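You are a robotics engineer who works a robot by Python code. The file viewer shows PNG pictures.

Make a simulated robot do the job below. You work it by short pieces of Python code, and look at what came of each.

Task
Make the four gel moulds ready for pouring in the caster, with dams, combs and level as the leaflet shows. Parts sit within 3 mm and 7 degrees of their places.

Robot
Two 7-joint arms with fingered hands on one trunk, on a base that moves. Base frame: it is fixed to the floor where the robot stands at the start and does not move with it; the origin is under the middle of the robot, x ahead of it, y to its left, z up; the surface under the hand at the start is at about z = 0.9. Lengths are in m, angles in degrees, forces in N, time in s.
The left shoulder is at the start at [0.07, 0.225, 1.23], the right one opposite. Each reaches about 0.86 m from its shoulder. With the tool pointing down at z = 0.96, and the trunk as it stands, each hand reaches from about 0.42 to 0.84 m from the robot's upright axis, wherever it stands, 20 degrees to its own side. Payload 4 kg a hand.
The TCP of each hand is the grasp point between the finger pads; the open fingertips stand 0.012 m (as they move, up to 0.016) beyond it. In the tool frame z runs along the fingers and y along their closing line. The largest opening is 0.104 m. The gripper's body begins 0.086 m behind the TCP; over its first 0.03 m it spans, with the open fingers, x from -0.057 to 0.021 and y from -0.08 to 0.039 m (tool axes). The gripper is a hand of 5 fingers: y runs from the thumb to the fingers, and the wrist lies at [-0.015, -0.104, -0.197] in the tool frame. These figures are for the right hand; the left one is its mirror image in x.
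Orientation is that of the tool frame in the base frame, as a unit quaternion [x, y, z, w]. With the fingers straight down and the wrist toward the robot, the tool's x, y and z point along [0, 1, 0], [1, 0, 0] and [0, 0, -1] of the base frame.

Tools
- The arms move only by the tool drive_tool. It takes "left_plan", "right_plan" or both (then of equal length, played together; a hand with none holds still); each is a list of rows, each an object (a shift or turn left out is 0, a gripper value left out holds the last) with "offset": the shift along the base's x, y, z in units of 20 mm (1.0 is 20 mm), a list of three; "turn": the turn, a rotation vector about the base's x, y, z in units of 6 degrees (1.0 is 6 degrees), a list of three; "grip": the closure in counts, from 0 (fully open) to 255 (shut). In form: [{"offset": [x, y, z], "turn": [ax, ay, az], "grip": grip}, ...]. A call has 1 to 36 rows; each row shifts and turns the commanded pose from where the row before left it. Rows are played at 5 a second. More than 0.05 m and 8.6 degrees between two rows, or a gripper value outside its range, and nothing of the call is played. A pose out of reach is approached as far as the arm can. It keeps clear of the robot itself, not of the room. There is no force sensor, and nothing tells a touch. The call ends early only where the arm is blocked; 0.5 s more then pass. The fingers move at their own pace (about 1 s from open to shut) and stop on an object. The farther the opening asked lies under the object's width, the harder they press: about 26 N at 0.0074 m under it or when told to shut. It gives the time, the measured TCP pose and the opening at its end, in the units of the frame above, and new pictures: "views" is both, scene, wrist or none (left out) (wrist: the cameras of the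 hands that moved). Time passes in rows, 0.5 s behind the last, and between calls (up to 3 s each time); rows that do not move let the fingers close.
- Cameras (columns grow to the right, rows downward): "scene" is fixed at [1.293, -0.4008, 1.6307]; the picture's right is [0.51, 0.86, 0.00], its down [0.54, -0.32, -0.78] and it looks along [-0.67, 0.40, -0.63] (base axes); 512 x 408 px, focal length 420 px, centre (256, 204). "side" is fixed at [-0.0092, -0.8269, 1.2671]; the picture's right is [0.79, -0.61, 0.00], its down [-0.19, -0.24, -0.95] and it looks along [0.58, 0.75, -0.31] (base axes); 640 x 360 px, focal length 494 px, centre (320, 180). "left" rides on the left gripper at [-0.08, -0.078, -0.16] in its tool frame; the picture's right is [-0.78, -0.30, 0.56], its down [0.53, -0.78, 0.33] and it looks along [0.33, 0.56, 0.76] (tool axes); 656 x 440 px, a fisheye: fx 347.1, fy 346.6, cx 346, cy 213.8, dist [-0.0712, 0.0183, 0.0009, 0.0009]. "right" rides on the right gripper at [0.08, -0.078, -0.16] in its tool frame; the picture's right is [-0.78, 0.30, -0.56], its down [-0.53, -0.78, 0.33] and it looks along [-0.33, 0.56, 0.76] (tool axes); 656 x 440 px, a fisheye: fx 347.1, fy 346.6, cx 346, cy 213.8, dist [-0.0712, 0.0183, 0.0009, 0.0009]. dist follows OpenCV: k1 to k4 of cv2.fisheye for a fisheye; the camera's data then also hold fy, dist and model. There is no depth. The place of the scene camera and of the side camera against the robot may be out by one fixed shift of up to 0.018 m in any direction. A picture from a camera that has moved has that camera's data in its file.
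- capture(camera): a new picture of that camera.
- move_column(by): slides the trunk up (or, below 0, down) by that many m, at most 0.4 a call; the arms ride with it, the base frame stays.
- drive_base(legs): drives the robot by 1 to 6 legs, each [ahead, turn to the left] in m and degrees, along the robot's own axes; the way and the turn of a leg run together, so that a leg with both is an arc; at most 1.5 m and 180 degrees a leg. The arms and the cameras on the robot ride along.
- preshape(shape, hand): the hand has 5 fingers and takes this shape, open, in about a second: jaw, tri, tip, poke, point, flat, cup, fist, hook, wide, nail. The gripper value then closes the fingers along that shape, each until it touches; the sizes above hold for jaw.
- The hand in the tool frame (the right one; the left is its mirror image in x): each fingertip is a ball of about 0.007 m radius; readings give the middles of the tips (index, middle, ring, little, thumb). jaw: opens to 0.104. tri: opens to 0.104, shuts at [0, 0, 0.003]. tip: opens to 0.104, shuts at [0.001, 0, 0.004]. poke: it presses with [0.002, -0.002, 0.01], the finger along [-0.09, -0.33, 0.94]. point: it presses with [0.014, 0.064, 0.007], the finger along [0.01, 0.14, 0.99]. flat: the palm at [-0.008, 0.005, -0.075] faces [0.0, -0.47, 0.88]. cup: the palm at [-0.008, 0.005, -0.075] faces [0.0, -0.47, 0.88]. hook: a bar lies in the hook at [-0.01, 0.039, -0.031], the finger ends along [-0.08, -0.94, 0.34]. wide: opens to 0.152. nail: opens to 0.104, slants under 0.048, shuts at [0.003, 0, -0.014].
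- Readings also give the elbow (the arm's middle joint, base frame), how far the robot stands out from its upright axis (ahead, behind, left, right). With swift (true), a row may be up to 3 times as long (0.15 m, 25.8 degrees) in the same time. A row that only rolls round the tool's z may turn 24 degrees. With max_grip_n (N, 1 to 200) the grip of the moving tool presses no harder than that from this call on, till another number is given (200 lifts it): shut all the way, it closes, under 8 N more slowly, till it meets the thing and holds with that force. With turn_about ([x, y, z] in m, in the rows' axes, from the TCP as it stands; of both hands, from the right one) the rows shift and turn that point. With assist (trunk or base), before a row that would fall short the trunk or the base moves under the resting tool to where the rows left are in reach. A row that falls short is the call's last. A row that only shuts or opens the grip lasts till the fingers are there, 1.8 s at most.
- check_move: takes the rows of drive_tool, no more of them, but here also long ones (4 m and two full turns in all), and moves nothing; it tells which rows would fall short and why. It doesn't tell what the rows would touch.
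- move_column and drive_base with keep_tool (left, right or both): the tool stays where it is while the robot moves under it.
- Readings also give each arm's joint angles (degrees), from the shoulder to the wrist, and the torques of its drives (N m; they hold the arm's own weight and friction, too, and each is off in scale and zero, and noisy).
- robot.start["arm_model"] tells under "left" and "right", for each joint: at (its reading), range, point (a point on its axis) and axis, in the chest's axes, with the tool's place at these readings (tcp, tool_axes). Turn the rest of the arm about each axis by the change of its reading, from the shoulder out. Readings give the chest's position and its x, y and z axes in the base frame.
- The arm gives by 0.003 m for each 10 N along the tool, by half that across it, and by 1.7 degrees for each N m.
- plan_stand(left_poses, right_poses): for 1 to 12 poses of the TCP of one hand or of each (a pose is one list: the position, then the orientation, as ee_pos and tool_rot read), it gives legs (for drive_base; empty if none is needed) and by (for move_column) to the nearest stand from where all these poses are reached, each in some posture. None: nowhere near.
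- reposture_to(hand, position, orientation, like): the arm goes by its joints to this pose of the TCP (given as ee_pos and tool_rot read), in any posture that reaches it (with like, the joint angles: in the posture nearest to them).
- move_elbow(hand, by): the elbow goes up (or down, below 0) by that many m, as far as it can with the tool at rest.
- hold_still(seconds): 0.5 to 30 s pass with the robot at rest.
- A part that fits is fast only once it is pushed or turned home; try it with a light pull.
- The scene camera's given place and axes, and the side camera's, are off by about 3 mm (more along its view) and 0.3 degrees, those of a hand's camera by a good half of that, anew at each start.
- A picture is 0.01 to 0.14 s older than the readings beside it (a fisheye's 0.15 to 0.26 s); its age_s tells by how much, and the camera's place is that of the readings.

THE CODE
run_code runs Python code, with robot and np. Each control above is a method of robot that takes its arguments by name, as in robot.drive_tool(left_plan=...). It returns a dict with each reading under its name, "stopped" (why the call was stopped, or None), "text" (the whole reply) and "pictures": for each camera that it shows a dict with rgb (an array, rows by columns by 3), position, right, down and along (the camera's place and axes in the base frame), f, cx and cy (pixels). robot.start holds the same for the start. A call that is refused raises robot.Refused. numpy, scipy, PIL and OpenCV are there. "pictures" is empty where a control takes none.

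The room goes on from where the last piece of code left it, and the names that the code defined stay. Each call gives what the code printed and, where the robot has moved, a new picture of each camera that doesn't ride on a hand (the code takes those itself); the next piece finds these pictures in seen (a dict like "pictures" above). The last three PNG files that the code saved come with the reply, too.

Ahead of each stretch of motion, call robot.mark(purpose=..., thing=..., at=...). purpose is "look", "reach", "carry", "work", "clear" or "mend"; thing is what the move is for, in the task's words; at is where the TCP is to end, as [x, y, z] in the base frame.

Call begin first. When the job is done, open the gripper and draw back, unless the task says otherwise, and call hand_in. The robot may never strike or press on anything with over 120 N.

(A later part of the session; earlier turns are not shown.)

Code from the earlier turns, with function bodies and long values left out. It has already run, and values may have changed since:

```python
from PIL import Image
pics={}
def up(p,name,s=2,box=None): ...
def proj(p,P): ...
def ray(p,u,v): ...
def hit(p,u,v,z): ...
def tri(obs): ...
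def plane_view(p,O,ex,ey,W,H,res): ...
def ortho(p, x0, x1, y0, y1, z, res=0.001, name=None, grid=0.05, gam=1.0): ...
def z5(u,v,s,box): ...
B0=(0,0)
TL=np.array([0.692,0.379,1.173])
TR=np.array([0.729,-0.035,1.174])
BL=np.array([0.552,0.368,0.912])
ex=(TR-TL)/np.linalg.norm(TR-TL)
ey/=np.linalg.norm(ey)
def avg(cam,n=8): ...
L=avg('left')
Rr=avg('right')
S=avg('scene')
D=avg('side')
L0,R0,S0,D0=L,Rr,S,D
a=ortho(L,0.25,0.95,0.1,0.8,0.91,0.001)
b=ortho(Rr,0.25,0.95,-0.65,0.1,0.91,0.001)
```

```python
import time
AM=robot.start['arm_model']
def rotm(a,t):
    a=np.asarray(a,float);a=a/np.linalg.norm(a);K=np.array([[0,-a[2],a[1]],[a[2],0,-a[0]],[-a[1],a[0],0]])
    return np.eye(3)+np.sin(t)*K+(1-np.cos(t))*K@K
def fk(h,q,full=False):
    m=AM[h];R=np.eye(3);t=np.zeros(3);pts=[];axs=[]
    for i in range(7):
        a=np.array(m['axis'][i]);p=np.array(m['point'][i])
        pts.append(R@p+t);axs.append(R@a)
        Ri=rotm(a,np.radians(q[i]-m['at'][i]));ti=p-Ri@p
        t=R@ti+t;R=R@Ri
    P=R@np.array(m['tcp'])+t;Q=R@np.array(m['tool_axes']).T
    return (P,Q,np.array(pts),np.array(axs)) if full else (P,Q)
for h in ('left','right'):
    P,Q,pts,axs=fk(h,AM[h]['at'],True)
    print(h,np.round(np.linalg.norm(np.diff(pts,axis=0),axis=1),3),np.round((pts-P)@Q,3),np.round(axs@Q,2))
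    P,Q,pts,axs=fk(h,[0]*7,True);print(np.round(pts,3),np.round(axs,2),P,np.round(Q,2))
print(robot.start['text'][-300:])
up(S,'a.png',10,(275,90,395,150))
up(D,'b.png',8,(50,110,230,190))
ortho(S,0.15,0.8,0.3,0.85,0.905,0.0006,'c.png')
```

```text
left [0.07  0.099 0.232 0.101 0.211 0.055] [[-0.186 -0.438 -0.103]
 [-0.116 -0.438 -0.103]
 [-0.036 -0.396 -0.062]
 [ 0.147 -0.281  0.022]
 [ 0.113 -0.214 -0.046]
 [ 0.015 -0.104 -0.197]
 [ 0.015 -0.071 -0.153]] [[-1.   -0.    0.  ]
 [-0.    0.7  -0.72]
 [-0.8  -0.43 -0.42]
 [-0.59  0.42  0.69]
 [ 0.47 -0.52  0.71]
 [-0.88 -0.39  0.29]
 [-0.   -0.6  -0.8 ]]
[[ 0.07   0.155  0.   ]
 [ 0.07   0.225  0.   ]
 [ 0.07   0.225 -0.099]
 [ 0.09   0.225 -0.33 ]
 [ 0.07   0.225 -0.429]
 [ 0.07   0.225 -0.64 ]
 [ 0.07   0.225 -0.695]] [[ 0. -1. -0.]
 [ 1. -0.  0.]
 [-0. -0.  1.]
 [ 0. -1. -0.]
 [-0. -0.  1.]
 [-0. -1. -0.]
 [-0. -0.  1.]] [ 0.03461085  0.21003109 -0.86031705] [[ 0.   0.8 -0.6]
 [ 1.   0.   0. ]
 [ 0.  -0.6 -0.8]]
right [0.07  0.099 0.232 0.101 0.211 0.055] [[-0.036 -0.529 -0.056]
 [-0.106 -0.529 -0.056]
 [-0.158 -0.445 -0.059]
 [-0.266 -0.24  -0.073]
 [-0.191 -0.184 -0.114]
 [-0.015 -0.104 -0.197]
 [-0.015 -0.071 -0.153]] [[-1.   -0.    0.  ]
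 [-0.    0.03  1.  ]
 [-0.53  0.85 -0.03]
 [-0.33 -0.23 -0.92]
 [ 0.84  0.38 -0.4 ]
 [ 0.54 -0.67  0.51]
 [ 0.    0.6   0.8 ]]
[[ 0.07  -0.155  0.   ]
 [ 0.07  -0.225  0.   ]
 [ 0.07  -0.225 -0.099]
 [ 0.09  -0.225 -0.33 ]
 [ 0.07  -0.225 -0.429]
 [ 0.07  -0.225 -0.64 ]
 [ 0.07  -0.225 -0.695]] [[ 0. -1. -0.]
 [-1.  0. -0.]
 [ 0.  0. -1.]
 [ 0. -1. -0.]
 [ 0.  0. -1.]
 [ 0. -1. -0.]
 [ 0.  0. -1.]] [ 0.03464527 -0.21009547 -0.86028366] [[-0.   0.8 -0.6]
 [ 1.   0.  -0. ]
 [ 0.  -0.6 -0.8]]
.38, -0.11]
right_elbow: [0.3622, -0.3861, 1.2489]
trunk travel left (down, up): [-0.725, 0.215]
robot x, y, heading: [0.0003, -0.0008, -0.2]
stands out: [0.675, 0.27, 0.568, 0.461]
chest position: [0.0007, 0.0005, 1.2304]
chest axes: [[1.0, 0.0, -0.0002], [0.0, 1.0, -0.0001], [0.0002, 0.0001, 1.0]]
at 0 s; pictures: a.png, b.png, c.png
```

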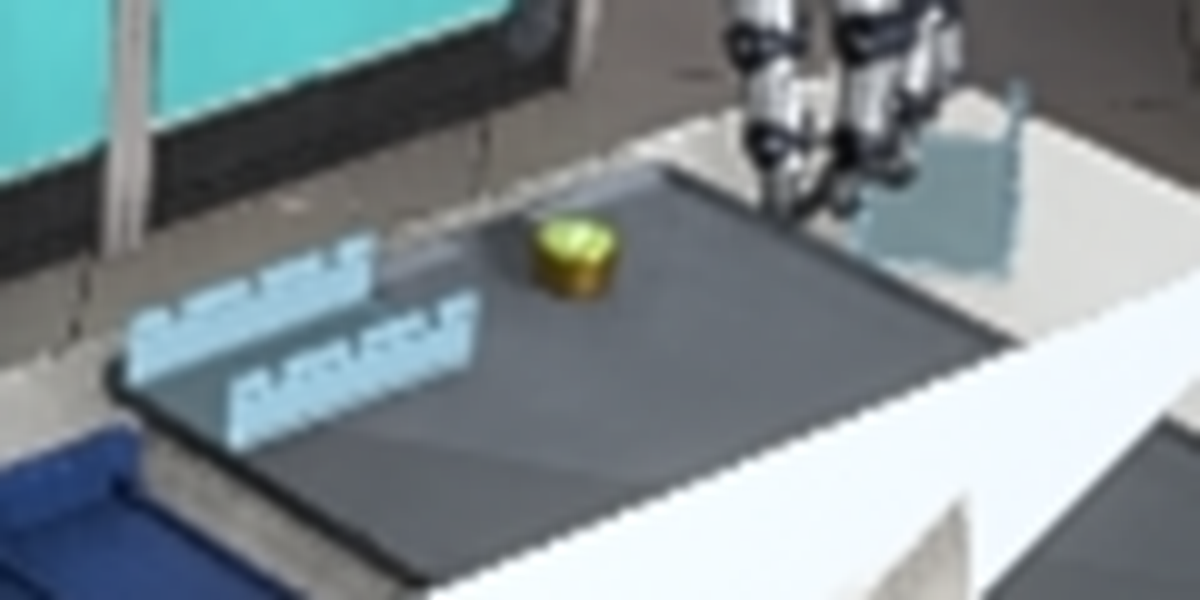

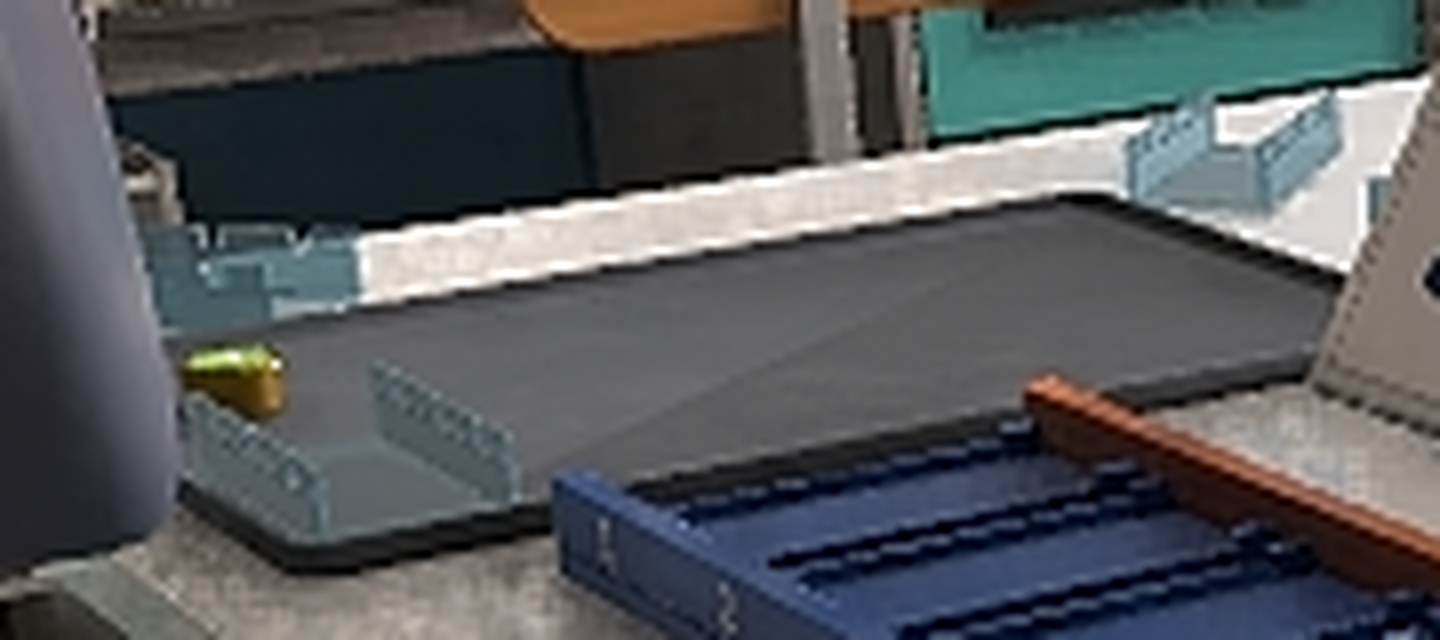

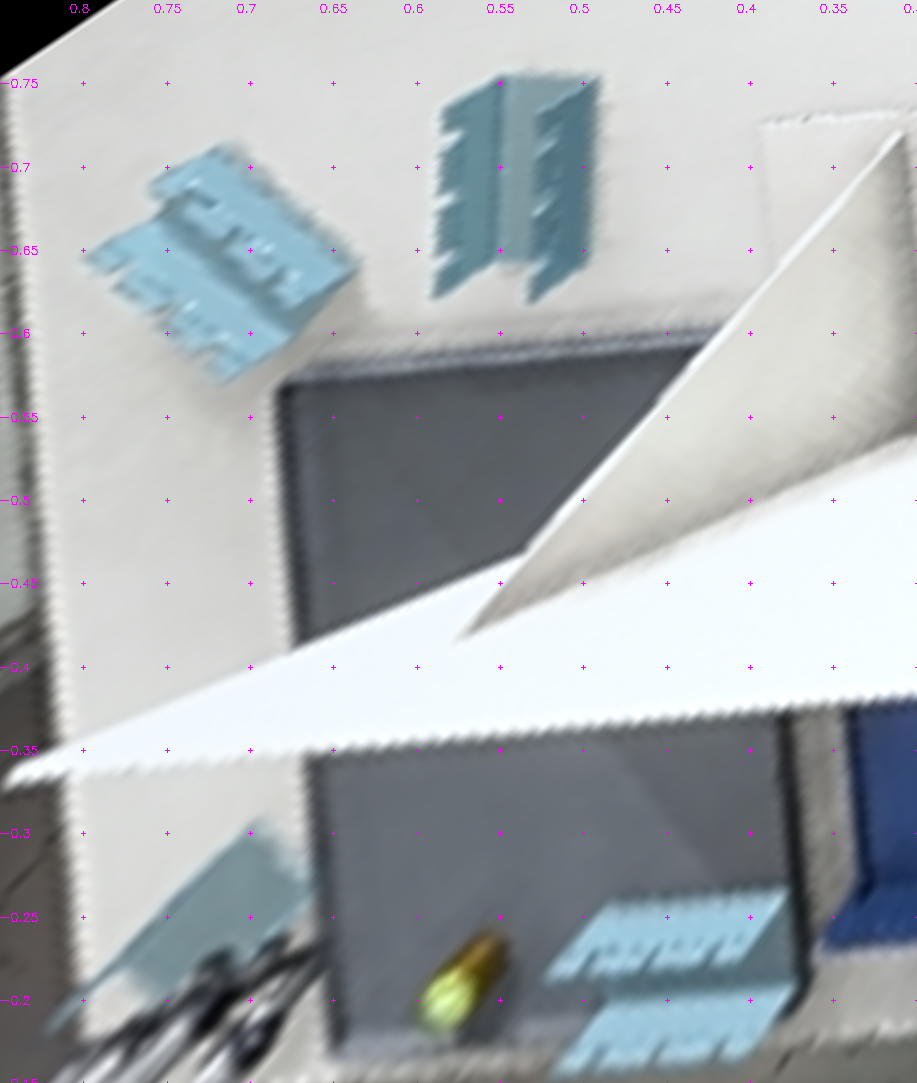

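```python
up(L,'a.png',7,(465,200,656,440))
up(Rr,'b.png',7,(0,270,140,440))
up(D,'c.png',9,(112,150,282,235))
```

```text
at 0 s; pictures: a.png, b.png, c.png
```

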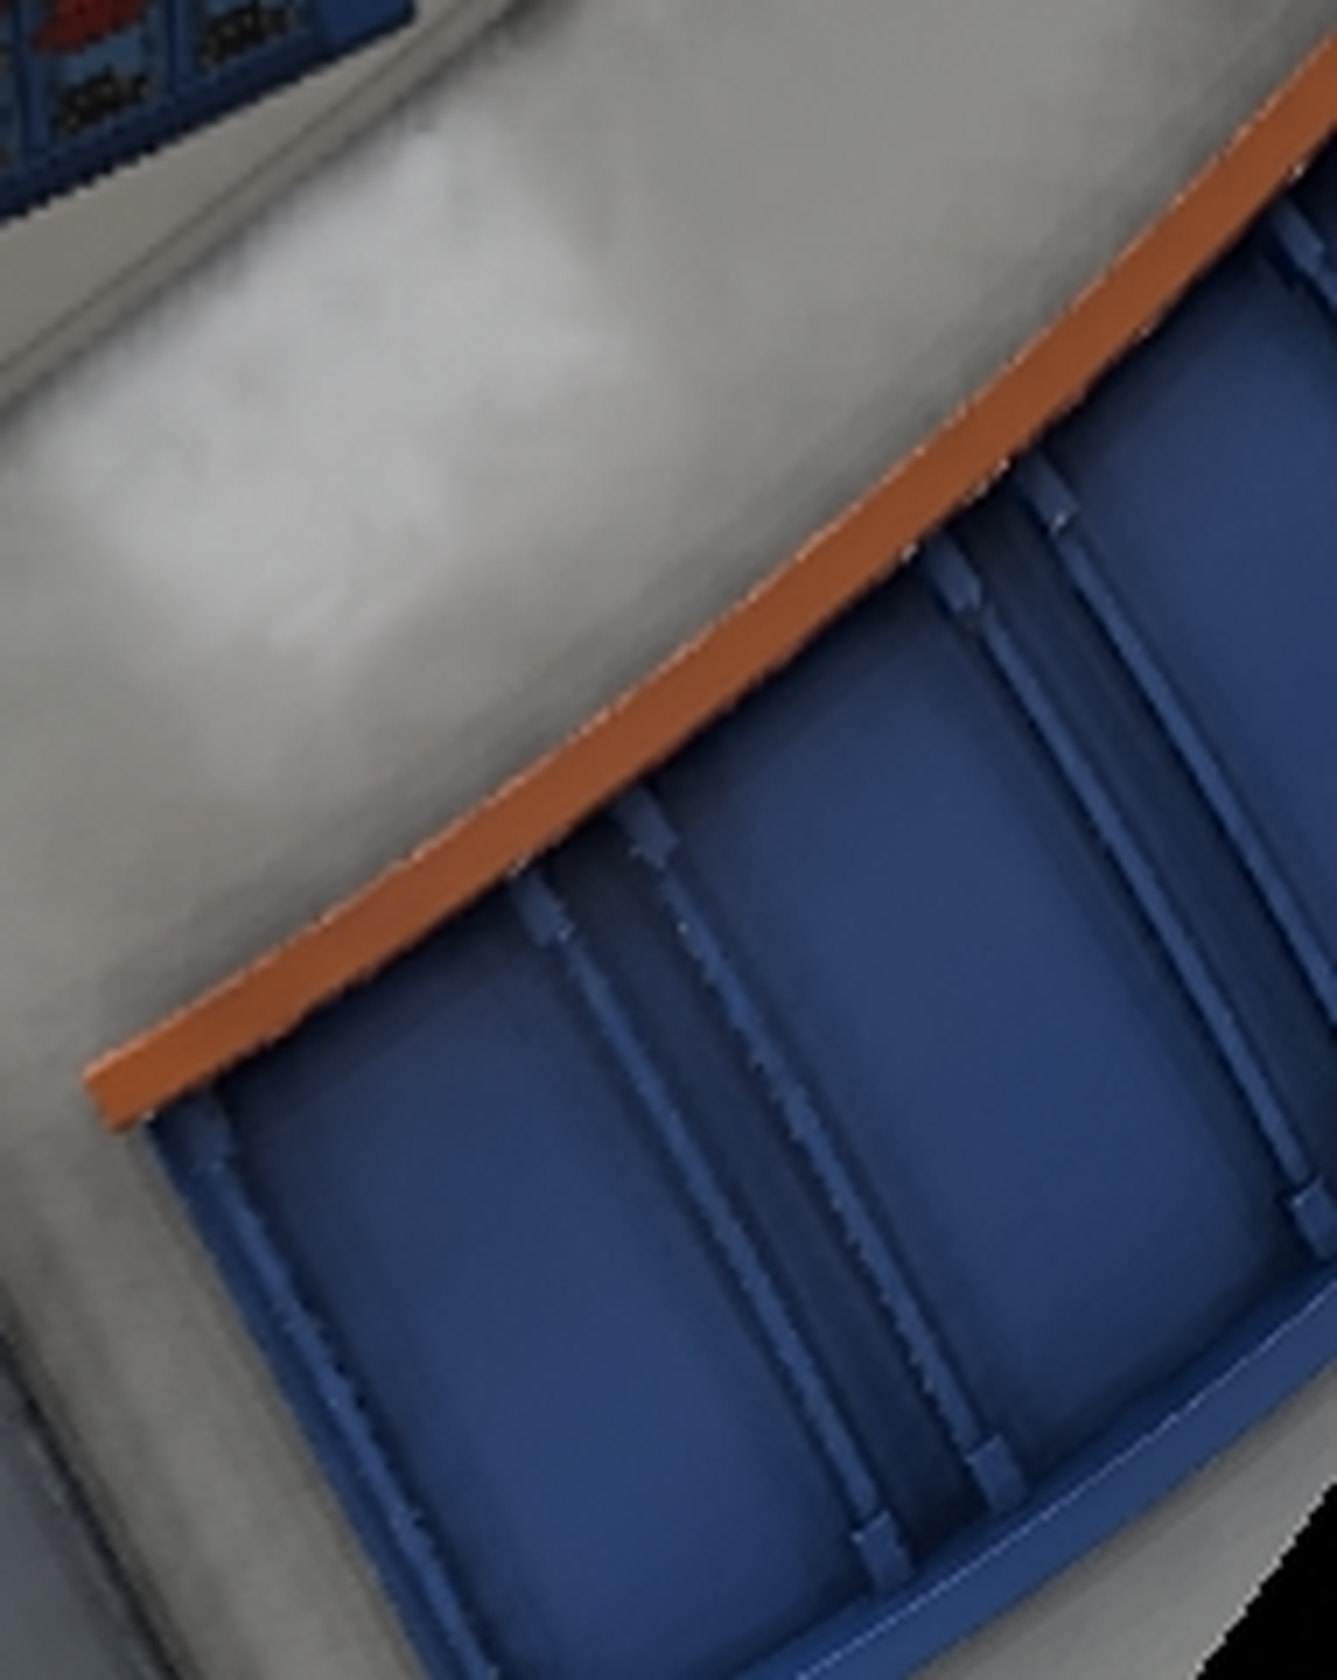

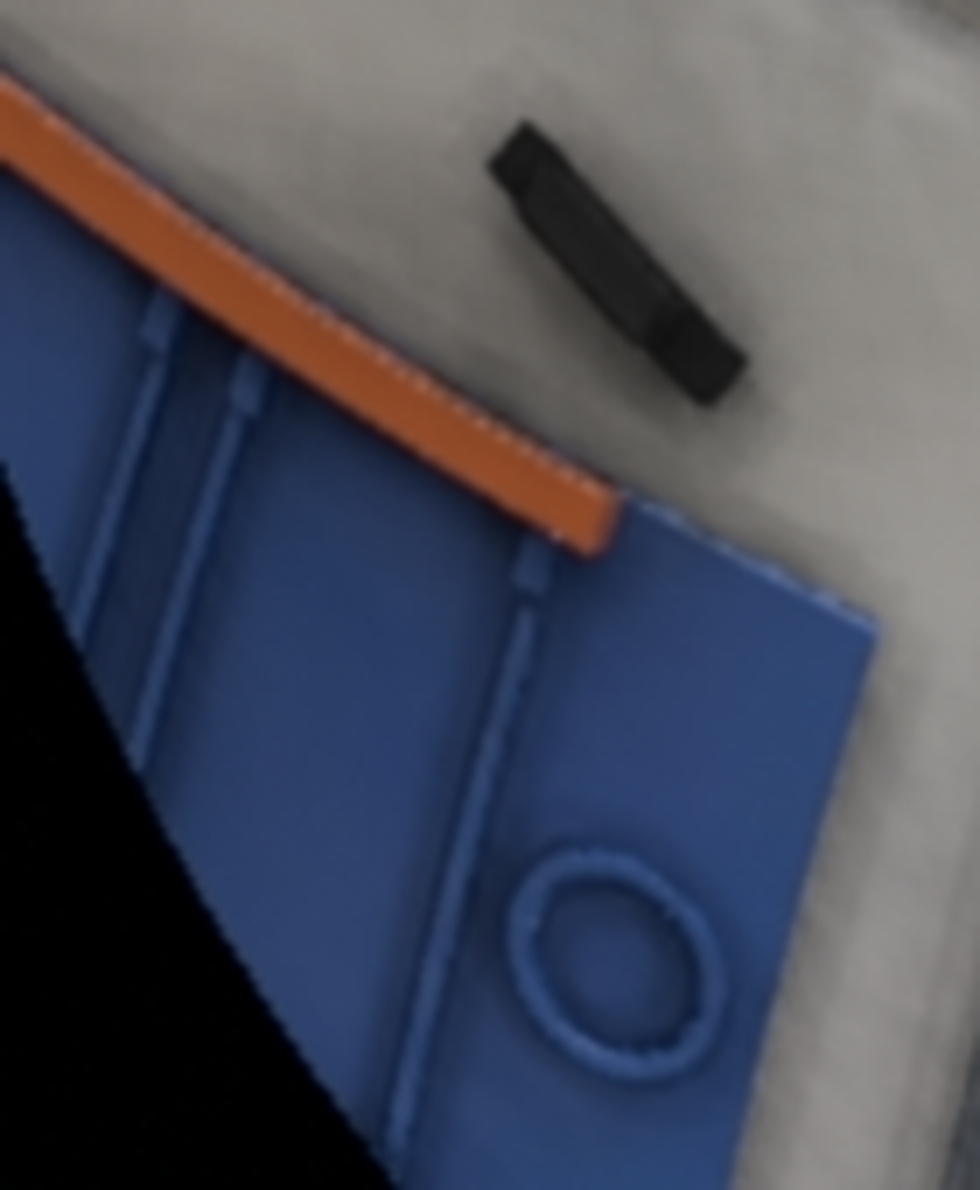

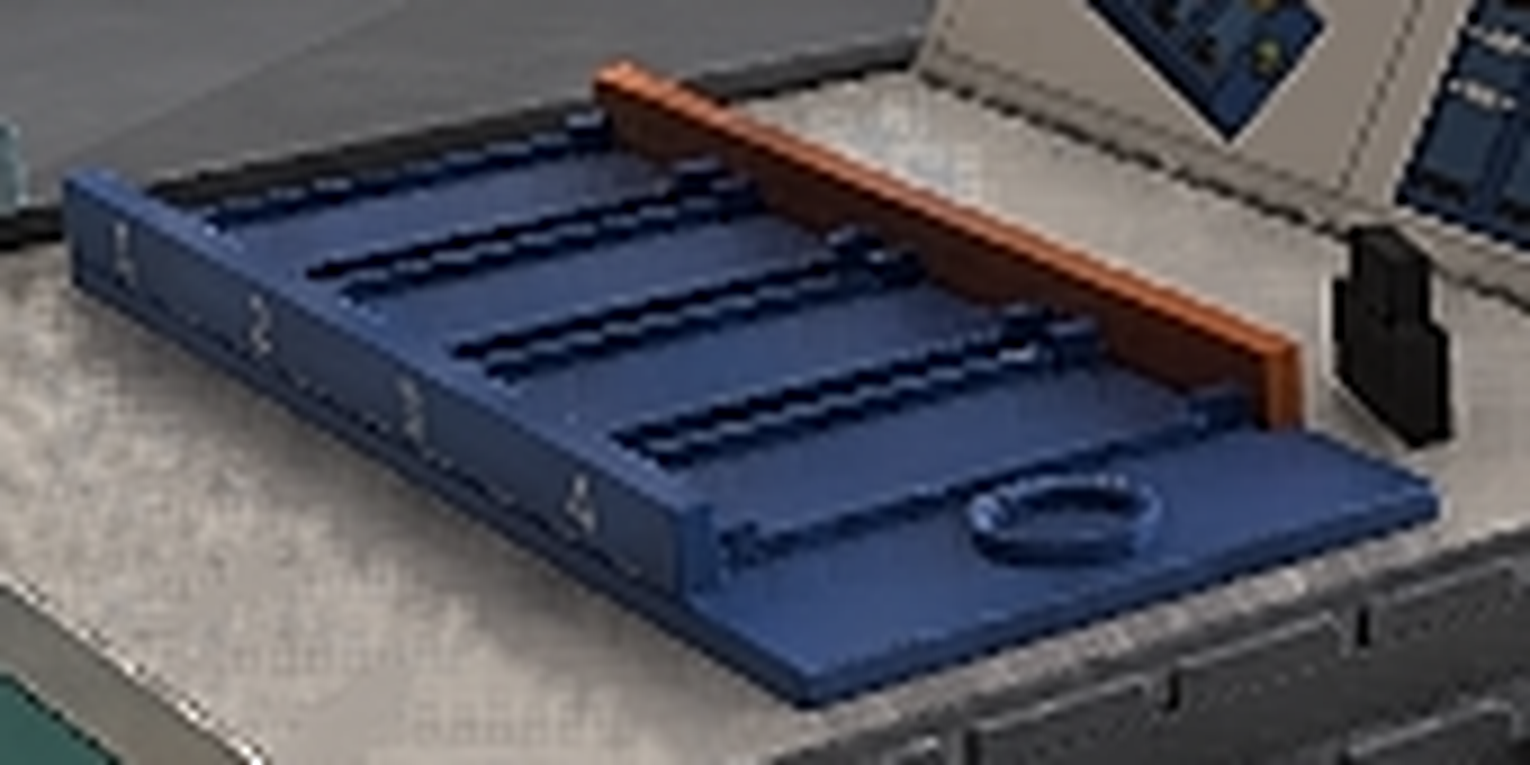

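```python
lib=r'''
import numpy as np, cv2
from PIL import Image
from scipy.spatial.transform import Rotation as Rot
from scipy.optimize import least_squares
from scipy.ndimage import map_coordinates, gaussian_filter
def RV(v): return Rot.from_rotvec(v).as_matrix()
def Rz(d): return RV([0,0,np.radians(d)])
def Ry(d): return RV([0,np.radians(d),0])
def Rx(d): return RV([np.radians(d),0,0])
def corr(p,d):
    q=dict(p); M=np.array([p['right'],p['down'],p['along']]).T
    q['position']=np.asarray(p['position'])+M@d[:3]; M2=M@RV(d[3:6])
    q['right'],q['down'],q['along']=M2.T; return q
def box(x0,x1,y0,y1,z0,z1): return np.array([[min(x0,x1),min(y0,y1),min(z0,z1)],[max(x0,x1),max(y0,y1),max(z0,z1)]],float)
def inside(B,P):
    return ((P[:,None,:]>B[None,:,0])&(P[:,None,:]<B[None,:,1])).all(-1).any(-1)
def samples(B,step=0.003,concave=False,floor=None):
    # returns (box idx, fractions, axis)
    out=[]
    for i,b in enumerate(B):
        for ax in range(3):
            o=[a for a in range(3) if a!=ax]; Ln=b[1,ax]-b[0,ax]
            if Ln<0.003: continue
            n=max(1,int(round(Ln/step)))
            for s0 in (0,1):
                for s1 in (0,1):
                    for k in range(n):
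                        f=np.zeros(3); f[ax]=(0.0008+(Ln-0.0016)*(k+0.5)/n)/Ln; f[o[0]]=s0; f[o[1]]=s1; out.append((i,*f,ax))
    A=np.array(out); bi=A[:,0].astype(int); F=A[:,1:4]; ax=A[:,4].astype(int)
    P=B[bi,0]+F*(B[bi,1]-B[bi,0]); E=np.eye(3); a=E[(ax+1)%3]; b=E[(ax+2)%3]; cnt=0
    for s in (-1,1):
        for t in (-1,1): cnt=cnt+inside(B,P+0.0003*(s*a+t*b)).astype(int)
    k=(cnt==1)|((cnt==3)&concave)
    return bi[k],F[k],ax[k]
def occl(B,C,P,eps=0.0002):
    d=P-C; d=np.where(abs(d)<1e-9,1e-9,d)
    t0=(B[None,:,0]+eps-C)/d[:,None]; t1=(B[None,:,1]-eps-C)/d[:,None]
    lo=np.minimum(t0,t1).max(-1); hi=np.maximum(t0,t1).min(-1)
    return ((lo<hi)&(lo<1)&(hi>0)).any(-1)
def grad_img(p):
    if '_g' not in p:
        im=np.asarray(p['rgb'],float); im=np.sqrt(im+4)*16
        p['_g']=gaussian_filter(im,(0.6,0.6,0))
    return p['_g']
def search(p,uv,n,rng):
    g=grad_img(p); s=np.arange(-rng-0.5,rng+0.51,0.25)
    X=uv[:,None,:]+s[None,:,None]*n[:,None,:]; t=np.stack([-n[:,1],n[:,0]],-1); pr=0
    for o in (-1,0,1):
        Y=X+o*t[:,None,:]
        pr=pr+np.stack([map_coordinates(g[...,c],[Y[...,1],Y[...,0]],order=1,mode='nearest') for c in range(3)],-1)/3
    G=np.linalg.norm(pr[:,4:]-pr[:,:-4],axis=-1); s=s[2:-2]
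    pk=np.zeros_like(G,bool); pk[:,1:-1]=(G[:,1:-1]>=G[:,:-2])&(G[:,1:-1]>=G[:,2:])
    sc=np.where(pk,G*np.exp(-0.5*(s/(0.8*rng))**2),0); j=sc.argmax(1); j=np.clip(j,1,len(s)-2); i=np.arange(len(j))
    a,b,c=G[i,j-1],G[i,j],G[i,j+1]; off=s[j]+0.25*np.clip(0.5*(a-c)/np.minimum(a-2*b+c,-1e-6),-1,1)
    return off,np.where(sc.max(1)>0,b,0)
'''
open('lib.py','w').write(lib); exec(lib)
CAL={c:np.zeros(6) for c in ('scene','side','left','right')}
for p,c in ((L0,'left'),(R0,'right'),(S0,'scene'),(D0,'side')): p['cam']=c
def cc(p): return corr(corr(p,CAL[p['cam']]),p.get('d',np.zeros(6)))
bl=(465,200);br=(0,270);bd=(112,150);bs=(180,80)
pts={
'ow_left_far_top':[(L0,*z5(83,1078,7,bl)),(D0,*z5(628,60,9,bd))],
'ow_left_near_top':[(L0,*z5(113,1136,7,bl)),(D0,*z5(594,76,9,bd))],
'ow_right_far_top':[(R0,*z5(622,495,7,br)),(D0,*z5(1300,345,9,bd))],
'ow_right_near_top':[(R0,*z5(590,558,7,br)),(D0,*z5(1268,356,9,bd)),(S0,*z5(254,536,5,bs))],
'base_fr':[(R0,*z5(879,626,7,br)),(D0,*z5(1439,492,9,bd)),(S0,*z5(197,606,5,bs))],
'base_nr':[(D0,*z5(810,678,9,bd)),(S0,*z5(53,474,5,bs))],
'ring':[(R0,*z5(616,963,7,br)),(D0,*z5(1065,510,9,bd)),(S0,*z5(161,511,5,bs))],
'nw_left':[(D0,*z5(98,168,9,bd)),(S0,*z5(543,266,5,bs))],
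}
for k,v in pts.items(): print(k,*tri(v))
```

```text
ow_left_far_top [0.45117225 0.3357416  0.9407184 ] [array([0. , 0.8]), array([0.4, 0. ])]
ow_left_near_top [0.44108162 0.33568344 0.93778405] [array([0. , 0.9]), array([0.4, 0. ])]
ow_right_far_top [0.47916865 0.01493823 0.9370412 ] [array([-1.9,  0.9]), array([1.3, 0.2])]
ow_right_near_top [0.46586887 0.01173212 0.94189861] [array([0. , 3.8]), array([-0. , -1.6]), array([0.9, 1.5])]
base_fr [ 0.48135581 -0.03377665  0.9201412 ] [array([-0.7,  3.2]), array([-0.3, -2.1]), array([0.4, 2. ])]
base_nr [ 0.32202307 -0.05012138  0.9204719 ] [array([-1.1, -1.3]), array([-0.2,  1. ])]
ring [ 0.40114312 -0.01432842  0.92733412] [array([-0.6,  4.1]), array([ 0.5, -1.5]), array([0.8, 1.7])]
nw_left [0.29804769 0.3131352  0.94428118] [array([-0.5, -0.7]), array([-0.1,  0.6])]
at 0 s; pictures: none, as the robot has not moved
```

```python
lib2=r'''
def caster_boxes(g):
    Li,tw,hw,tb=g('c.Li'),g('c.tw'),g('c.hw'),g('c.tb'); Lw=g('c.Lw'); p=g('c.p')
    B=[box(-Li-tw,Li+tw,g('c.y0'),Lw,-tb,0),box(Li,Li+tw,-Lw,Lw,-0.001,hw),box(-Li-tw,-Li,-Lw,Lw,-0.001,hw)]
    for i in range(4):
        yc=(1.5-i)*p
        for s in (-1,1):
            B.append(box(-Li+0.002,Li-0.002,yc+s*g('c.g'),yc+s*(g('c.g')+g('c.wr')),-0.001,g('c.hr')))
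            for t in (-1,1): B.append(box(t*g('c.xp'),t*(Li+0.001),yc+s*g('c.gp'),yc+s*g('c.gp2'),-0.001,g('c.hp')))
    return np.array(B)
def tray_boxes(g):
    a,b,h,t=g('t.a'),g('t.b'),g('t.h'),g('t.t'); n=g('t.n'); w=g('t.w'); d=g('t.d')
    B=[box(-a,a,-b,b,0,g('t.f'))]
    for s in (-1,1):
        B.append(box(-a,a,s*b,s*(b-t),0,h-d))
        for x0,x1 in ((-a,-n-w),(-n+w,-w),(w,n-w),(n+w,a)): B.append(box(x0,x1,s*b,s*(b-t),0.001,h))
    return np.array(B)
def dam_boxes(g):
    return np.array([box(-g('d.t'),g('d.t'),-g('d.w'),g('d.w'),0,g('d.h')),box(-g('d.t2'),g('d.t2'),-g('d.w2'),g('d.w2'),g('d.h')-0.002,g('d.h2'))])
def comb_boxes(g):
    # origin: middle of the bar's lower edge; z up, y long, x thickness
    return np.array([box(-g('k.t'),g('k.t'),-g('k.w'),g('k.w'),0,g('k.h')),box(-g('k.t2'),g('k.t2'),-g('k.w2'),g('k.w2'),g('k.h1'),g('k.h2')),box(-g('k.t3'),g('k.t3'),-g('k.w3'),g('k.w3'),-g('k.h3'),0.001)])
MOD={'caster':caster_boxes,'tray':tray_boxes,'dam':dam_boxes,'comb':comb_boxes}
def setp(n,v,s): PAR[n]=float(v); PRI[n]=(float(v),float(s))
PN=('x','y','z','rx','ry','rz')
def newobj(n,typ,pose,sig=(0.01,0.01,0.003,1,1,10),hand=None):
    OBJ[n]=dict(typ=typ,hand=hand)
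    for k,v,s in zip(PN,pose,sig): setp(n+'.'+k,v,s)
def opose(n,p=None,P=None):
    P=P or PAR; t=np.array([P[n+'.'+k] for k in 'xyz']); R=Rot.from_euler('xyz',[P[n+'.rx'],P[n+'.ry'],P[n+'.rz']],degrees=True).as_matrix()
    if OBJ[n].get('ontable'): t[2]+=P['table']
    if OBJ[n].get('pre') is not None: R=OBJ[n]['pre']@R
    h=OBJ[n]['hand']
    if h and p is not None:
        tp,tq=p['tool'][h]; return tp+tq@t,tq@R
    return t,R
def cc(p,P=None,held=False):
    P=P or PAR
    q=corr(p,np.array([P['cam.%s.%d'%(p['cam'],i)] for i in range(6)]))
    if not held and 'pic.%s.0'%p.get('id') in P: q=corr(q,np.array([P['pic.%s.%d'%(p['id'],i)] for i in range(6)]))
    return q
def ccn(p,n,P=None): return cc(p,P,OBJ[n]['hand']==p['cam'])
def visible(p,n,others=(),step=0.003,concave=False):
    B=MOD[OBJ[n]['typ']](PAR.get); bi,F,ax=samples(B,step,concave); t,R=opose(n,p); c=ccn(p,n)
    Pl=B[bi,0]+F*(B[bi,1]-B[bi,0]); Pw=Pl@R.T+t; C=np.asarray(c['position'])
    k=~occl(B,(C-t)@R,Pl)
    for o in others:
        if o==n: continue
        t2,R2=opose(o,p); k&=~occl(MOD[OBJ[o]['typ']](PAR.get),(C-t2)@R2,(Pw-t2)@R2)
    uv=proj(c,Pw); uv2=proj(c,Pw+0.001*R.T[ax]); d=uv2-uv; ln=np.linalg.norm(d,axis=1)
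    H,W=p['rgb'].shape[:2]
    k&=(uv[:,0]>3)&(uv[:,0]<W-4)&(uv[:,1]>3)&(uv[:,1]<H-4)&((Pw-C)@c['along']>0.02)
    if p.get('mask') is not None:
        ii=np.clip(uv.round().astype(int),0,[W-1,H-1]); k&=~p['mask'][ii[:,1],ii[:,0]]
    d/=np.maximum(ln[:,None],1e-9)
    return bi[k],F[k],uv[k],np.stack([-d[k,1],d[k,0]],-1),ln[k]*step*1000
def fit(pairs,free,rngs=(5,3,2,1.5),thr=6,verbose=True,step=0.003,extra=None,occ=None):
    free=[k for f in free for k in PAR if (k==f or (f.endswith('.') and k.startswith(f)))]
    sg=np.array([PRI[k][1] for k in free]); mu=np.array([PRI[k][0] for k in free])
    for rng in rngs:
        M=[]
        for p,n in pairs:
            oth=[m for q,m in pairs if q is p]+list(occ or [])
            bi,F,uv,nn,spx=visible(p,n,oth,step)
            if len(bi)==0: continue
            off,st=search(p,uv,nn,rng); k=st>thr
            w=np.clip(st[k]/25,0.15,1)*np.sqrt(np.clip(spx[k]/6,0.02,1))
            M.append((p,n,bi[k],F[k],uv[k]+off[k,None]*nn[k],nn[k],w))
        def res(x,split=False):
            P=dict(PAR); P.update(zip(free,mu+x*sg)); r=[]; Bs={}
            for p,n,bi,F,tg,nn,w in M:
                ty=OBJ[n]['typ']
                if ty not in Bs: Bs[ty]=MOD[ty](P.get)
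                B=Bs[ty]; t,R=opose(n,p,P)
                e=((proj(ccn(p,n,P),(B[bi,0]+F*(B[bi,1]-B[bi,0]))@R.T+t)-tg)*nn).sum(1)
                if split: r.append(e); continue
                c=0.25*rng+0.2
                r.append(w*np.sign(e)*c*np.sqrt(np.log1p((e/c)**2))/0.7)
            if split: return r
            if extra: r.append(extra(P))
            return np.concatenate(r+[x])
        x0=(np.array([PAR[k] for k in free])-mu)/sg
        s=least_squares(res,x0,method='lm',diff_step=None,max_nfev=15*(len(free)+1),xtol=1e-4,ftol=1e-4)
        PAR.update(zip(free,map(float,mu+s.x*sg)))
    sd=np.sqrt(np.diag(np.linalg.inv(s.jac.T@s.jac)))*sg
    if verbose:
        print(' '.join('%s/%s n%d m%.2f'%(m[0].get('id'),m[1],len(e),np.median(abs(e)) if len(e) else -1) for m,e in zip(M,res(s.x,True))))
        def fm(k,v): return '%.2f'%v if k.split('.')[-1] in('rx','ry','rz') else '%.1f'%(v*1000)
        print(' '.join('%s=%s(%s)'%(k,fm(k,PAR[k]),fm(k,e)) for k,e in zip(free,sd) if not k.startswith('pic.')))
    return dict(zip(free,sd))
def overlay(p,ns,name=None,s=None,pad=15,bx=None,gam=0.75,maxw=900,dots=True,pts=None):
    U=[visible(p,n,ns,0.002)[2] for n in ns]; A=np.vstack(U+([proj(cc(p),pts)] if pts is not None else [])); H,W=p['rgb'].shape[:2]
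    if bx is None: bx=(max(0,int(A[:,0].min())-pad),max(0,int(A[:,1].min())-pad),min(W,int(A[:,0].max())+pad),min(H,int(A[:,1].max())+pad))
    if s is None: s=min(10,maxw/(bx[2]-bx[0]),maxw/(bx[3]-bx[1]))
    im=(255*(np.asarray(p['rgb'])[bx[1]:bx[3],bx[0]:bx[2]]/255.)**gam).astype(np.uint8)
    im=cv2.resize(im,None,fx=s,fy=s,interpolation=cv2.INTER_CUBIC)
    if dots:
        for u in (A-bx[:2]+0.5)*s-0.5: cv2.circle(im,(int(u[0]*4),int(u[1]*4)),4,(0,255,0),-1,cv2.LINE_AA,2)
    if name: Image.fromarray(im).save(name)
    return im
def hcat(ims,name):
    H=max(i.shape[0] for i in ims); Image.fromarray(np.hstack([np.pad(i,((0,H-i.shape[0]),(0,4),(0,0))) for i in ims])).save(name)
'''
open('lib2.py','w').write(lib2); exec(lib2)
PAR={};PRI={};OBJ={}
for c in CAL:
    for i in range(6):
        setp('cam.%s.%d'%(c,i),0,((0.0015 if i<3 else 0.003) if c in('left','right') else (0.009 if i<3 else 0.005)))
for k,v in dict(Li=0.0715,tw=0.011,hw=0.024,tb=0.008,Lw=0.162,p=0.08,y0=-0.21,g=0.030,wr=0.004,hr=0.004,xp=0.058,gp=0.029,gp2=0.035,hp=0.008).items(): setp('c.'+k,v,0.002)
setp('table',0.908,0.005)
newobj('C','caster',(0.388,0.168,0.917,0,0,4.8),(0.01,0.01,0.005,0.01,0.01,3))
for p,i in ((L0,'L0'),(R0,'R0'),(S0,'S0'),(D0,'D0')): p['id']=i
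m=np.zeros((408,512),np.uint8); cv2.fillPoly(m,[np.array([[232,228],[268,168],[412,108],[412,230]]),np.array([[170,110],[218,110],[220,168],[190,168]])],1); S0['mask']=m>0
def ex0(P):
    r=[]
    X={'ow_left_far_top':(1,1,1),'ow_left_near_top':(0,1,1),'ow_right_far_top':(1,-1,1),'ow_right_near_top':(0,-1,1)}
    t,R=opose('C',None,P)
    for k,v in pts.items():
        if k in X: a=X[k]; x=[P['c.Li']+a[0]*P['c.tw'],a[1]*P['c.Lw'],P['c.hw']]
        elif k=='base_fr': x=[P['c.Li']+P['c.tw'],P['c.y0'],0]
        elif k=='base_nr': x=[-P['c.Li']-P['c.tw'],P['c.y0'],0]
        elif k=='nw_left': x=[-P['c.Li'],P['c.Lw'],P['c.hw']]
        else: continue
        for p,u,vv in v: r+=list((proj(cc(p,P),t+R@x)[0]-[u,vv])/0.7)
    return np.array(r)
pairs=[(p,'C') for p in (L0,R0,S0,D0)]
fit(pairs,['C.','c.Li','c.tw','c.hw','c.Lw','c.y0','cam.'],rngs=(2,),thr=1e9,extra=ex0)
fit(pairs,['C.','c.','cam.'],rngs=(3,2,1.5,1.5),extra=ex0)
hcat([overlay(L0,['C'],maxw=800),overlay(R0,['C'],maxw=800)],'a.png');hcat([overlay(D0,['C'],maxw=800),overlay(S0,['C'],maxw=700)],'b.png')
```

```text
L0/C n0 m-1.00 R0/C n0 m-1.00 S0/C n0 m-1.00 D0/C n0 m-1.00
C.x=387.0(1.5) C.y=168.0(1.6) C.z=916.0(4.0) C.rx=0.00(0.01) C.ry=0.00(0.01) C.rz=5.19(0.24) c.Li=69.1(0.8) c.tw=10.5(0.6) c.hw=22.9(1.1) c.Lw=161.1(0.9) c.y0=-208.6(1.1) cam.scene.0=2.7(5.1) cam.scene.1=7.7(5.3) cam.scene.2=-9.3(7.4) cam.scene.3=-1.1(4.0) cam.scene.4=3.0(4.0) cam.scene.5=1.1(4.5) cam.side.0=1.9(4.5) cam.side.1=-2.9(4.9) cam.side.2=-2.7(7.1) cam.side.3=-1.4(3.7) cam.side.4=0.8(3.9) cam.side.5=-3.3(3.8) cam.left.0=0.3(1.4) cam.left.1=0.2(1.4) cam.left.2=-0.2(1.5) cam.left.3=-0.4(2.9) cam.left.4=0.4(2.9) cam.left.5=-0.1(3.0) cam.right.0=-0.2(1.4) cam.right.1=-0.2(1.4) cam.right.2=-0.1(1.4) cam.right.3=0.2(2.9) cam.right.4=-0.4(2.8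) cam.right.5=0.3(2.9)
L0/C n301 m0.19 R0/C n265 m0.15 S0/C n567 m0.40 D0/C n891 m0.14
C.x=386.4(1.4) C.y=168.6(1.4) C.z=913.7(2.0) C.rx=0.00(0.01) C.ry=0.00(0.01) C.rz=5.16(0.12) c.Li=69.4(0.4) c.tw=9.9(0.2) c.hw=22.2(0.5) c.tb=7.9(0.5) c.Lw=160.7(0.7) c.p=79.2(0.4) c.y0=-208.8(0.9) c.g=30.0(2.0) c.wr=4.0(2.0) c.hr=4.0(2.0) c.xp=57.0(0.6) c.gp=29.7(0.3) c.gp2=35.2(0.4) c.hp=10.3(0.6) cam.scene.0=4.4(4.7) cam.scene.1=9.3(4.6) cam.scene.2=-7.6(5.9) cam.scene.3=-1.2(3.5) cam.scene.4=2.2(3.7) cam.scene.5=0.8(3.5) cam.side.0=1.1(3.3) cam.side.1=-0.1(3.1) cam.side.2=-3.3(5.6) cam.side.3=-0.9(2.4) cam.side.4=1.4(3.0) cam.side.5=-4.7(2.3) cam.left.0=0.6(1.3) cam.left.1=0.2(1.3) cam.left.2=-0.4(1.3) cam.left.3=-0.3(2.7) cam.left.4=0.7(2.7) cam.left.5=-0.6(2.3) cam.right.0=-0.1(1.4) cam.right.1=-0.7(1.3) cam.right.2=-0.4(1.4) cam.right.3=1.2(2.6) cam.right.4=0.6(2.6) cam.right.5=1.8(2.4)
at 0 s; pictures: a.png, b.png
```

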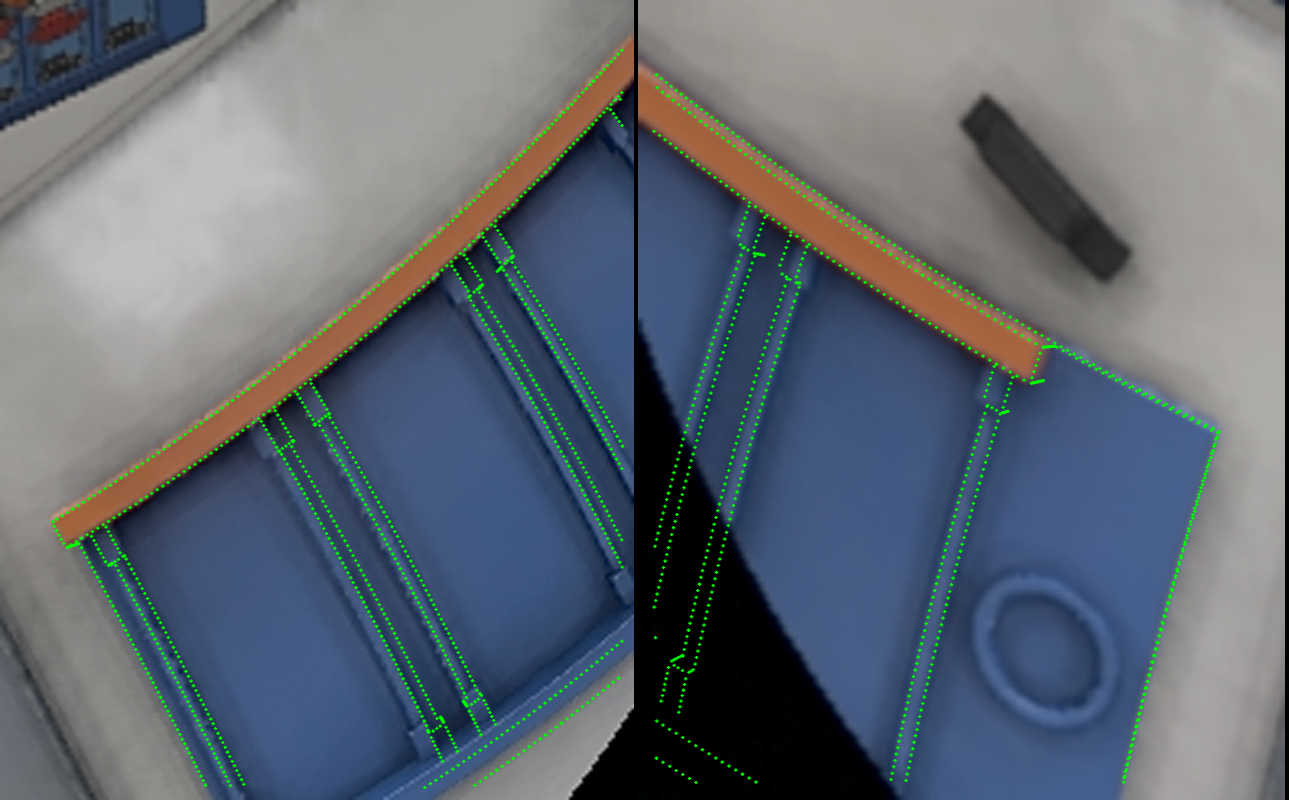

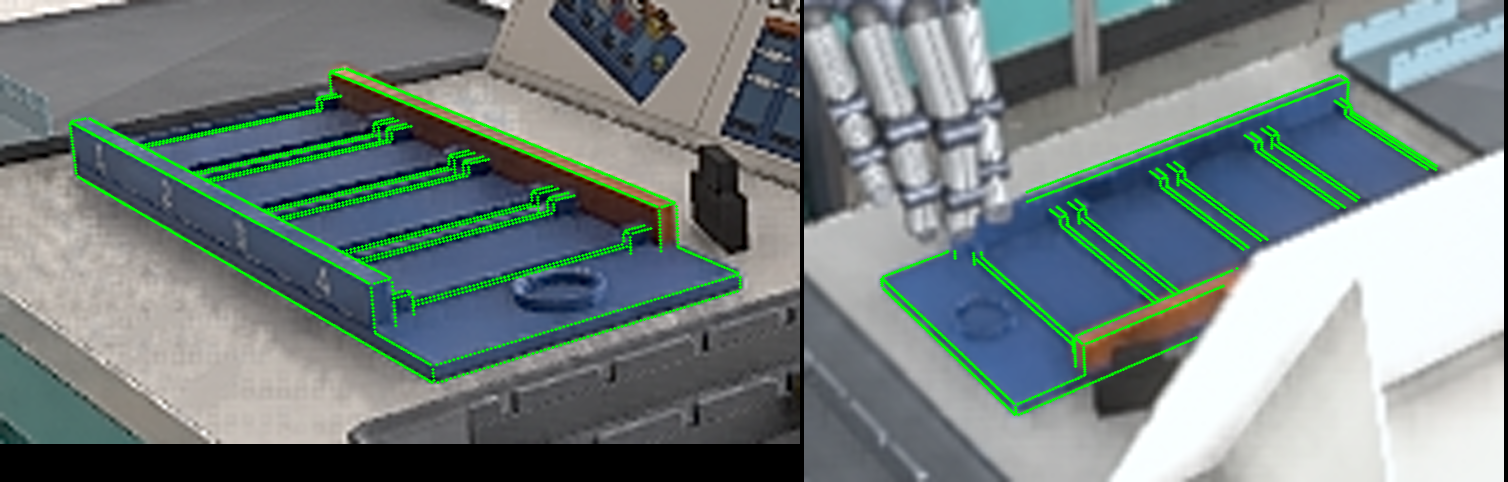

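```python
lib3=r'''
def fit(pairs,free,rngs=(5,3,2,1.5),thr=6,verbose=True,step=0.003,extra=None,occ=None,its=3):
    free=list(dict.fromkeys(k for f in free for k in PAR if (k==f or (f.endswith('.') and k.startswith(f)))))
    sg=np.array([PRI[k][1] for k in free]); mu=np.array([PRI[k][0] for k in free])
    PF={'caster':'c.','tray':'t.','dam':'d.','comb':'k.','level':'v.'}
    for rng in rngs:
        M=[]
        for p,n in pairs:
            oth=[m for q,m in pairs if q is p]+list(occ or [])
            bi,F,uv,nn,spx=visible(p,n,oth,step)
            if len(bi)==0: continue
            off,st=search(p,uv,nn,rng); k=st>thr
            if k.sum()==0: continue
            w=np.clip(st[k]/25,0.15,1)*np.sqrt(np.clip(spx[k]/6,0.02,1))*p.get('w',1)
            pre=(n+'.',PF[OBJ[n]['typ']],'cam.'+p['cam']+'.','pic.%s.'%p.get('id'),'table')
            M.append((p,n,bi[k],F[k],uv[k]+off[k,None]*nn[k],nn[k],w,[j for j,f in enumerate(free) if f.startswith(pre)]))
        def e1(m,P):
            p,n,bi,F,tg,nn,w,_=m; B=MOD[OBJ[n]['typ']](P.get); t,R=opose(n,p,P)
            return ((proj(ccn(p,n,P),(B[bi,0]+F*(B[bi,1]-B[bi,0]))@R.T+t)-tg)*nn).sum(1)
        def jac(fn,js):
            e=fn(PAR); J=np.zeros((len(e),len(js)))
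            for i,j in enumerate(js):
                P=dict(PAR); P[free[j]]+=1e-3*sg[j]; J[:,i]=(fn(P)-e)/1e-3
            return e,J
        for it in range(its):
            x=(np.array([PAR[k] for k in free])-mu)/sg; H=np.eye(len(free)); g=x.copy()
            for m in M:
                e,J=jac(lambda P:e1(m,P),m[7]); c=0.25*rng+0.2; W=(m[6]/0.7)**2/(1+(e/c)**2)
                H[np.ix_(m[7],m[7])]+=J.T@(J*W[:,None]); g[m[7]]+=J.T@(W*e)
            if extra:
                e,J=jac(extra,range(len(free))); H+=J.T@J; g+=J.T@e
            x=x-np.linalg.solve(H,g); PAR.update(zip(free,map(float,mu+x*sg)))
    sd=np.sqrt(np.diag(np.linalg.inv(H)))*sg
    if verbose:
        print(' '.join('%s/%s n%d m%.2f'%(m[0].get('id'),m[1],len(m[2]),np.median(abs(e1(m,PAR)))) for m in M))
        def fm(k,v): return '%.1f'%v if k.split('.')[-1] in('rx','ry','rz') else '%.1f'%(v*1000)
        print(' '.join('%s=%s(%s)'%(k,fm(k,PAR[k]),fm(k,e)) for k,e in zip(free,sd) if not k.startswith('pic.') and (verbose>1 or not k.startswith('cam.')) and not (k.split('.')[-1] in('rx','ry','z') and PRI[k][1]<=1e-4)))
    return dict(zip(free,sd))
'''
open('lib3.py','w').write(lib3); exec(lib3)
setp('c.g',0.028,0.002);setp('c.gp',0.027,0.002);setp('c.gp2',0.033,0.002);setp('c.hp',0.007,0.002);setp('c.p',0.079,0.002);setp('c.Li',0.068,0.002)
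fit(pairs,['C.','c.','cam.'],rngs=(3,3,2,2,1.5,1.5),extra=ex0,verbose=2)
hcat([overlay(L0,['C'],maxw=700),overlay(D0,['C'],maxw=800)],'a.png')
# top-of-handle points of dams in scene & side
ba=(30,150);bc=(170,160)
dm={'D1':((418,197),(411,345)),'D2':((466,303),(592,290)),'D3':((203,318),(717,443)),'D4':((116,540),(1135,417)),'D5':((297,632),(1179,281)),'D6':((393,704),(1229,233)),'D7':((446,950),(1412,184))}
for k,(a,b) in dm.items(): print(k,*tri([(cc(S0),*z5(*a,5,ba)),(cc(D0),*z5(*b,4,bc))]))
print('D8',*tri([(cc(R0),*z5(590,262,7,br)),(cc(D0),*z5(1385,232,9,bd))]))
```

```text
L0/C n677 m0.25 R0/C n454 m0.23 S0/C n975 m0.28 D0/C n1421 m0.24
C.x=387.0(1.4) C.y=170.4(1.4) C.z=908.1(1.9) C.rx=0.0(0.0) C.ry=0.0(0.0) C.rz=5.0(0.1) c.Li=68.2(0.3) c.tw=10.2(0.2) c.hw=21.5(0.5) c.tb=7.9(0.5) c.Lw=160.1(0.7) c.p=79.6(0.3) c.y0=-210.2(0.9) c.g=30.7(0.2) c.wr=0.2(0.2) c.hr=2.7(0.5) c.xp=55.8(0.4) c.gp=27.0(0.3) c.gp2=32.8(0.3) c.hp=10.8(0.6) cam.scene.0=5.5(4.6) cam.scene.1=11.7(4.5) cam.scene.2=0.4(5.5) cam.scene.3=-2.9(3.4) cam.scene.4=0.9(3.6) cam.scene.5=3.8(3.4) cam.side.0=1.6(3.1) cam.side.1=6.7(2.8) cam.side.2=8.8(5.0) cam.side.3=-0.5(2.2) cam.side.4=-1.5(2.7) cam.side.5=-1.3(2.0) cam.left.0=0.7(1.3) cam.left.1=0.1(1.3) cam.left.2=-0.8(1.2) cam.left.3=-0.2(2.6) cam.left.4=1.9(2.6) cam.left.5=0.6(2.3) cam.right.0=0.3(1.3) cam.right.1=-1.0(1.2) cam.right.2=-0.8(1.2) cam.right.3=1.8(2.5) cam.right.4=0.2(2.5) cam.right.5=1.8(2.3)
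D1 [ 0.33758655 -0.26854813  0.94773956] [array([ 0.1, -0.1]), array([0.2, 0.2])]
D2 [ 0.42425098 -0.26825158  0.94192623] [array([ 0.8, -1.9]), array([2.5, 2.4])]
D3 [ 0.37923117 -0.38868927  0.94599252] [array([ 0.1, -0.2]), array([0.3, 0.2])]
D4 [ 0.51042907 -0.45494574  0.94097902] [array([ 0.2, -0.3]), array([0.5, 0.3])]
D5 [ 0.60997099 -0.39862672  0.94470148] [array([ 0.4, -0.5]), array([0.7, 0.5])]
D6 [ 0.67021929 -0.37634158  0.94379535] [array([-0.3,  0.4]), array([-0.5, -0.2])]
D7 [ 0.79050693 -0.38958395  0.94053778] [array([ 0.5, -0.6]), array([0.7, 0.3])]
D8 [0.51259586 0.03454807 0.94539323] [array([-0.1,  0. ]), array([0.1, 0. ])]
at 0 s; pictures: a.png
```

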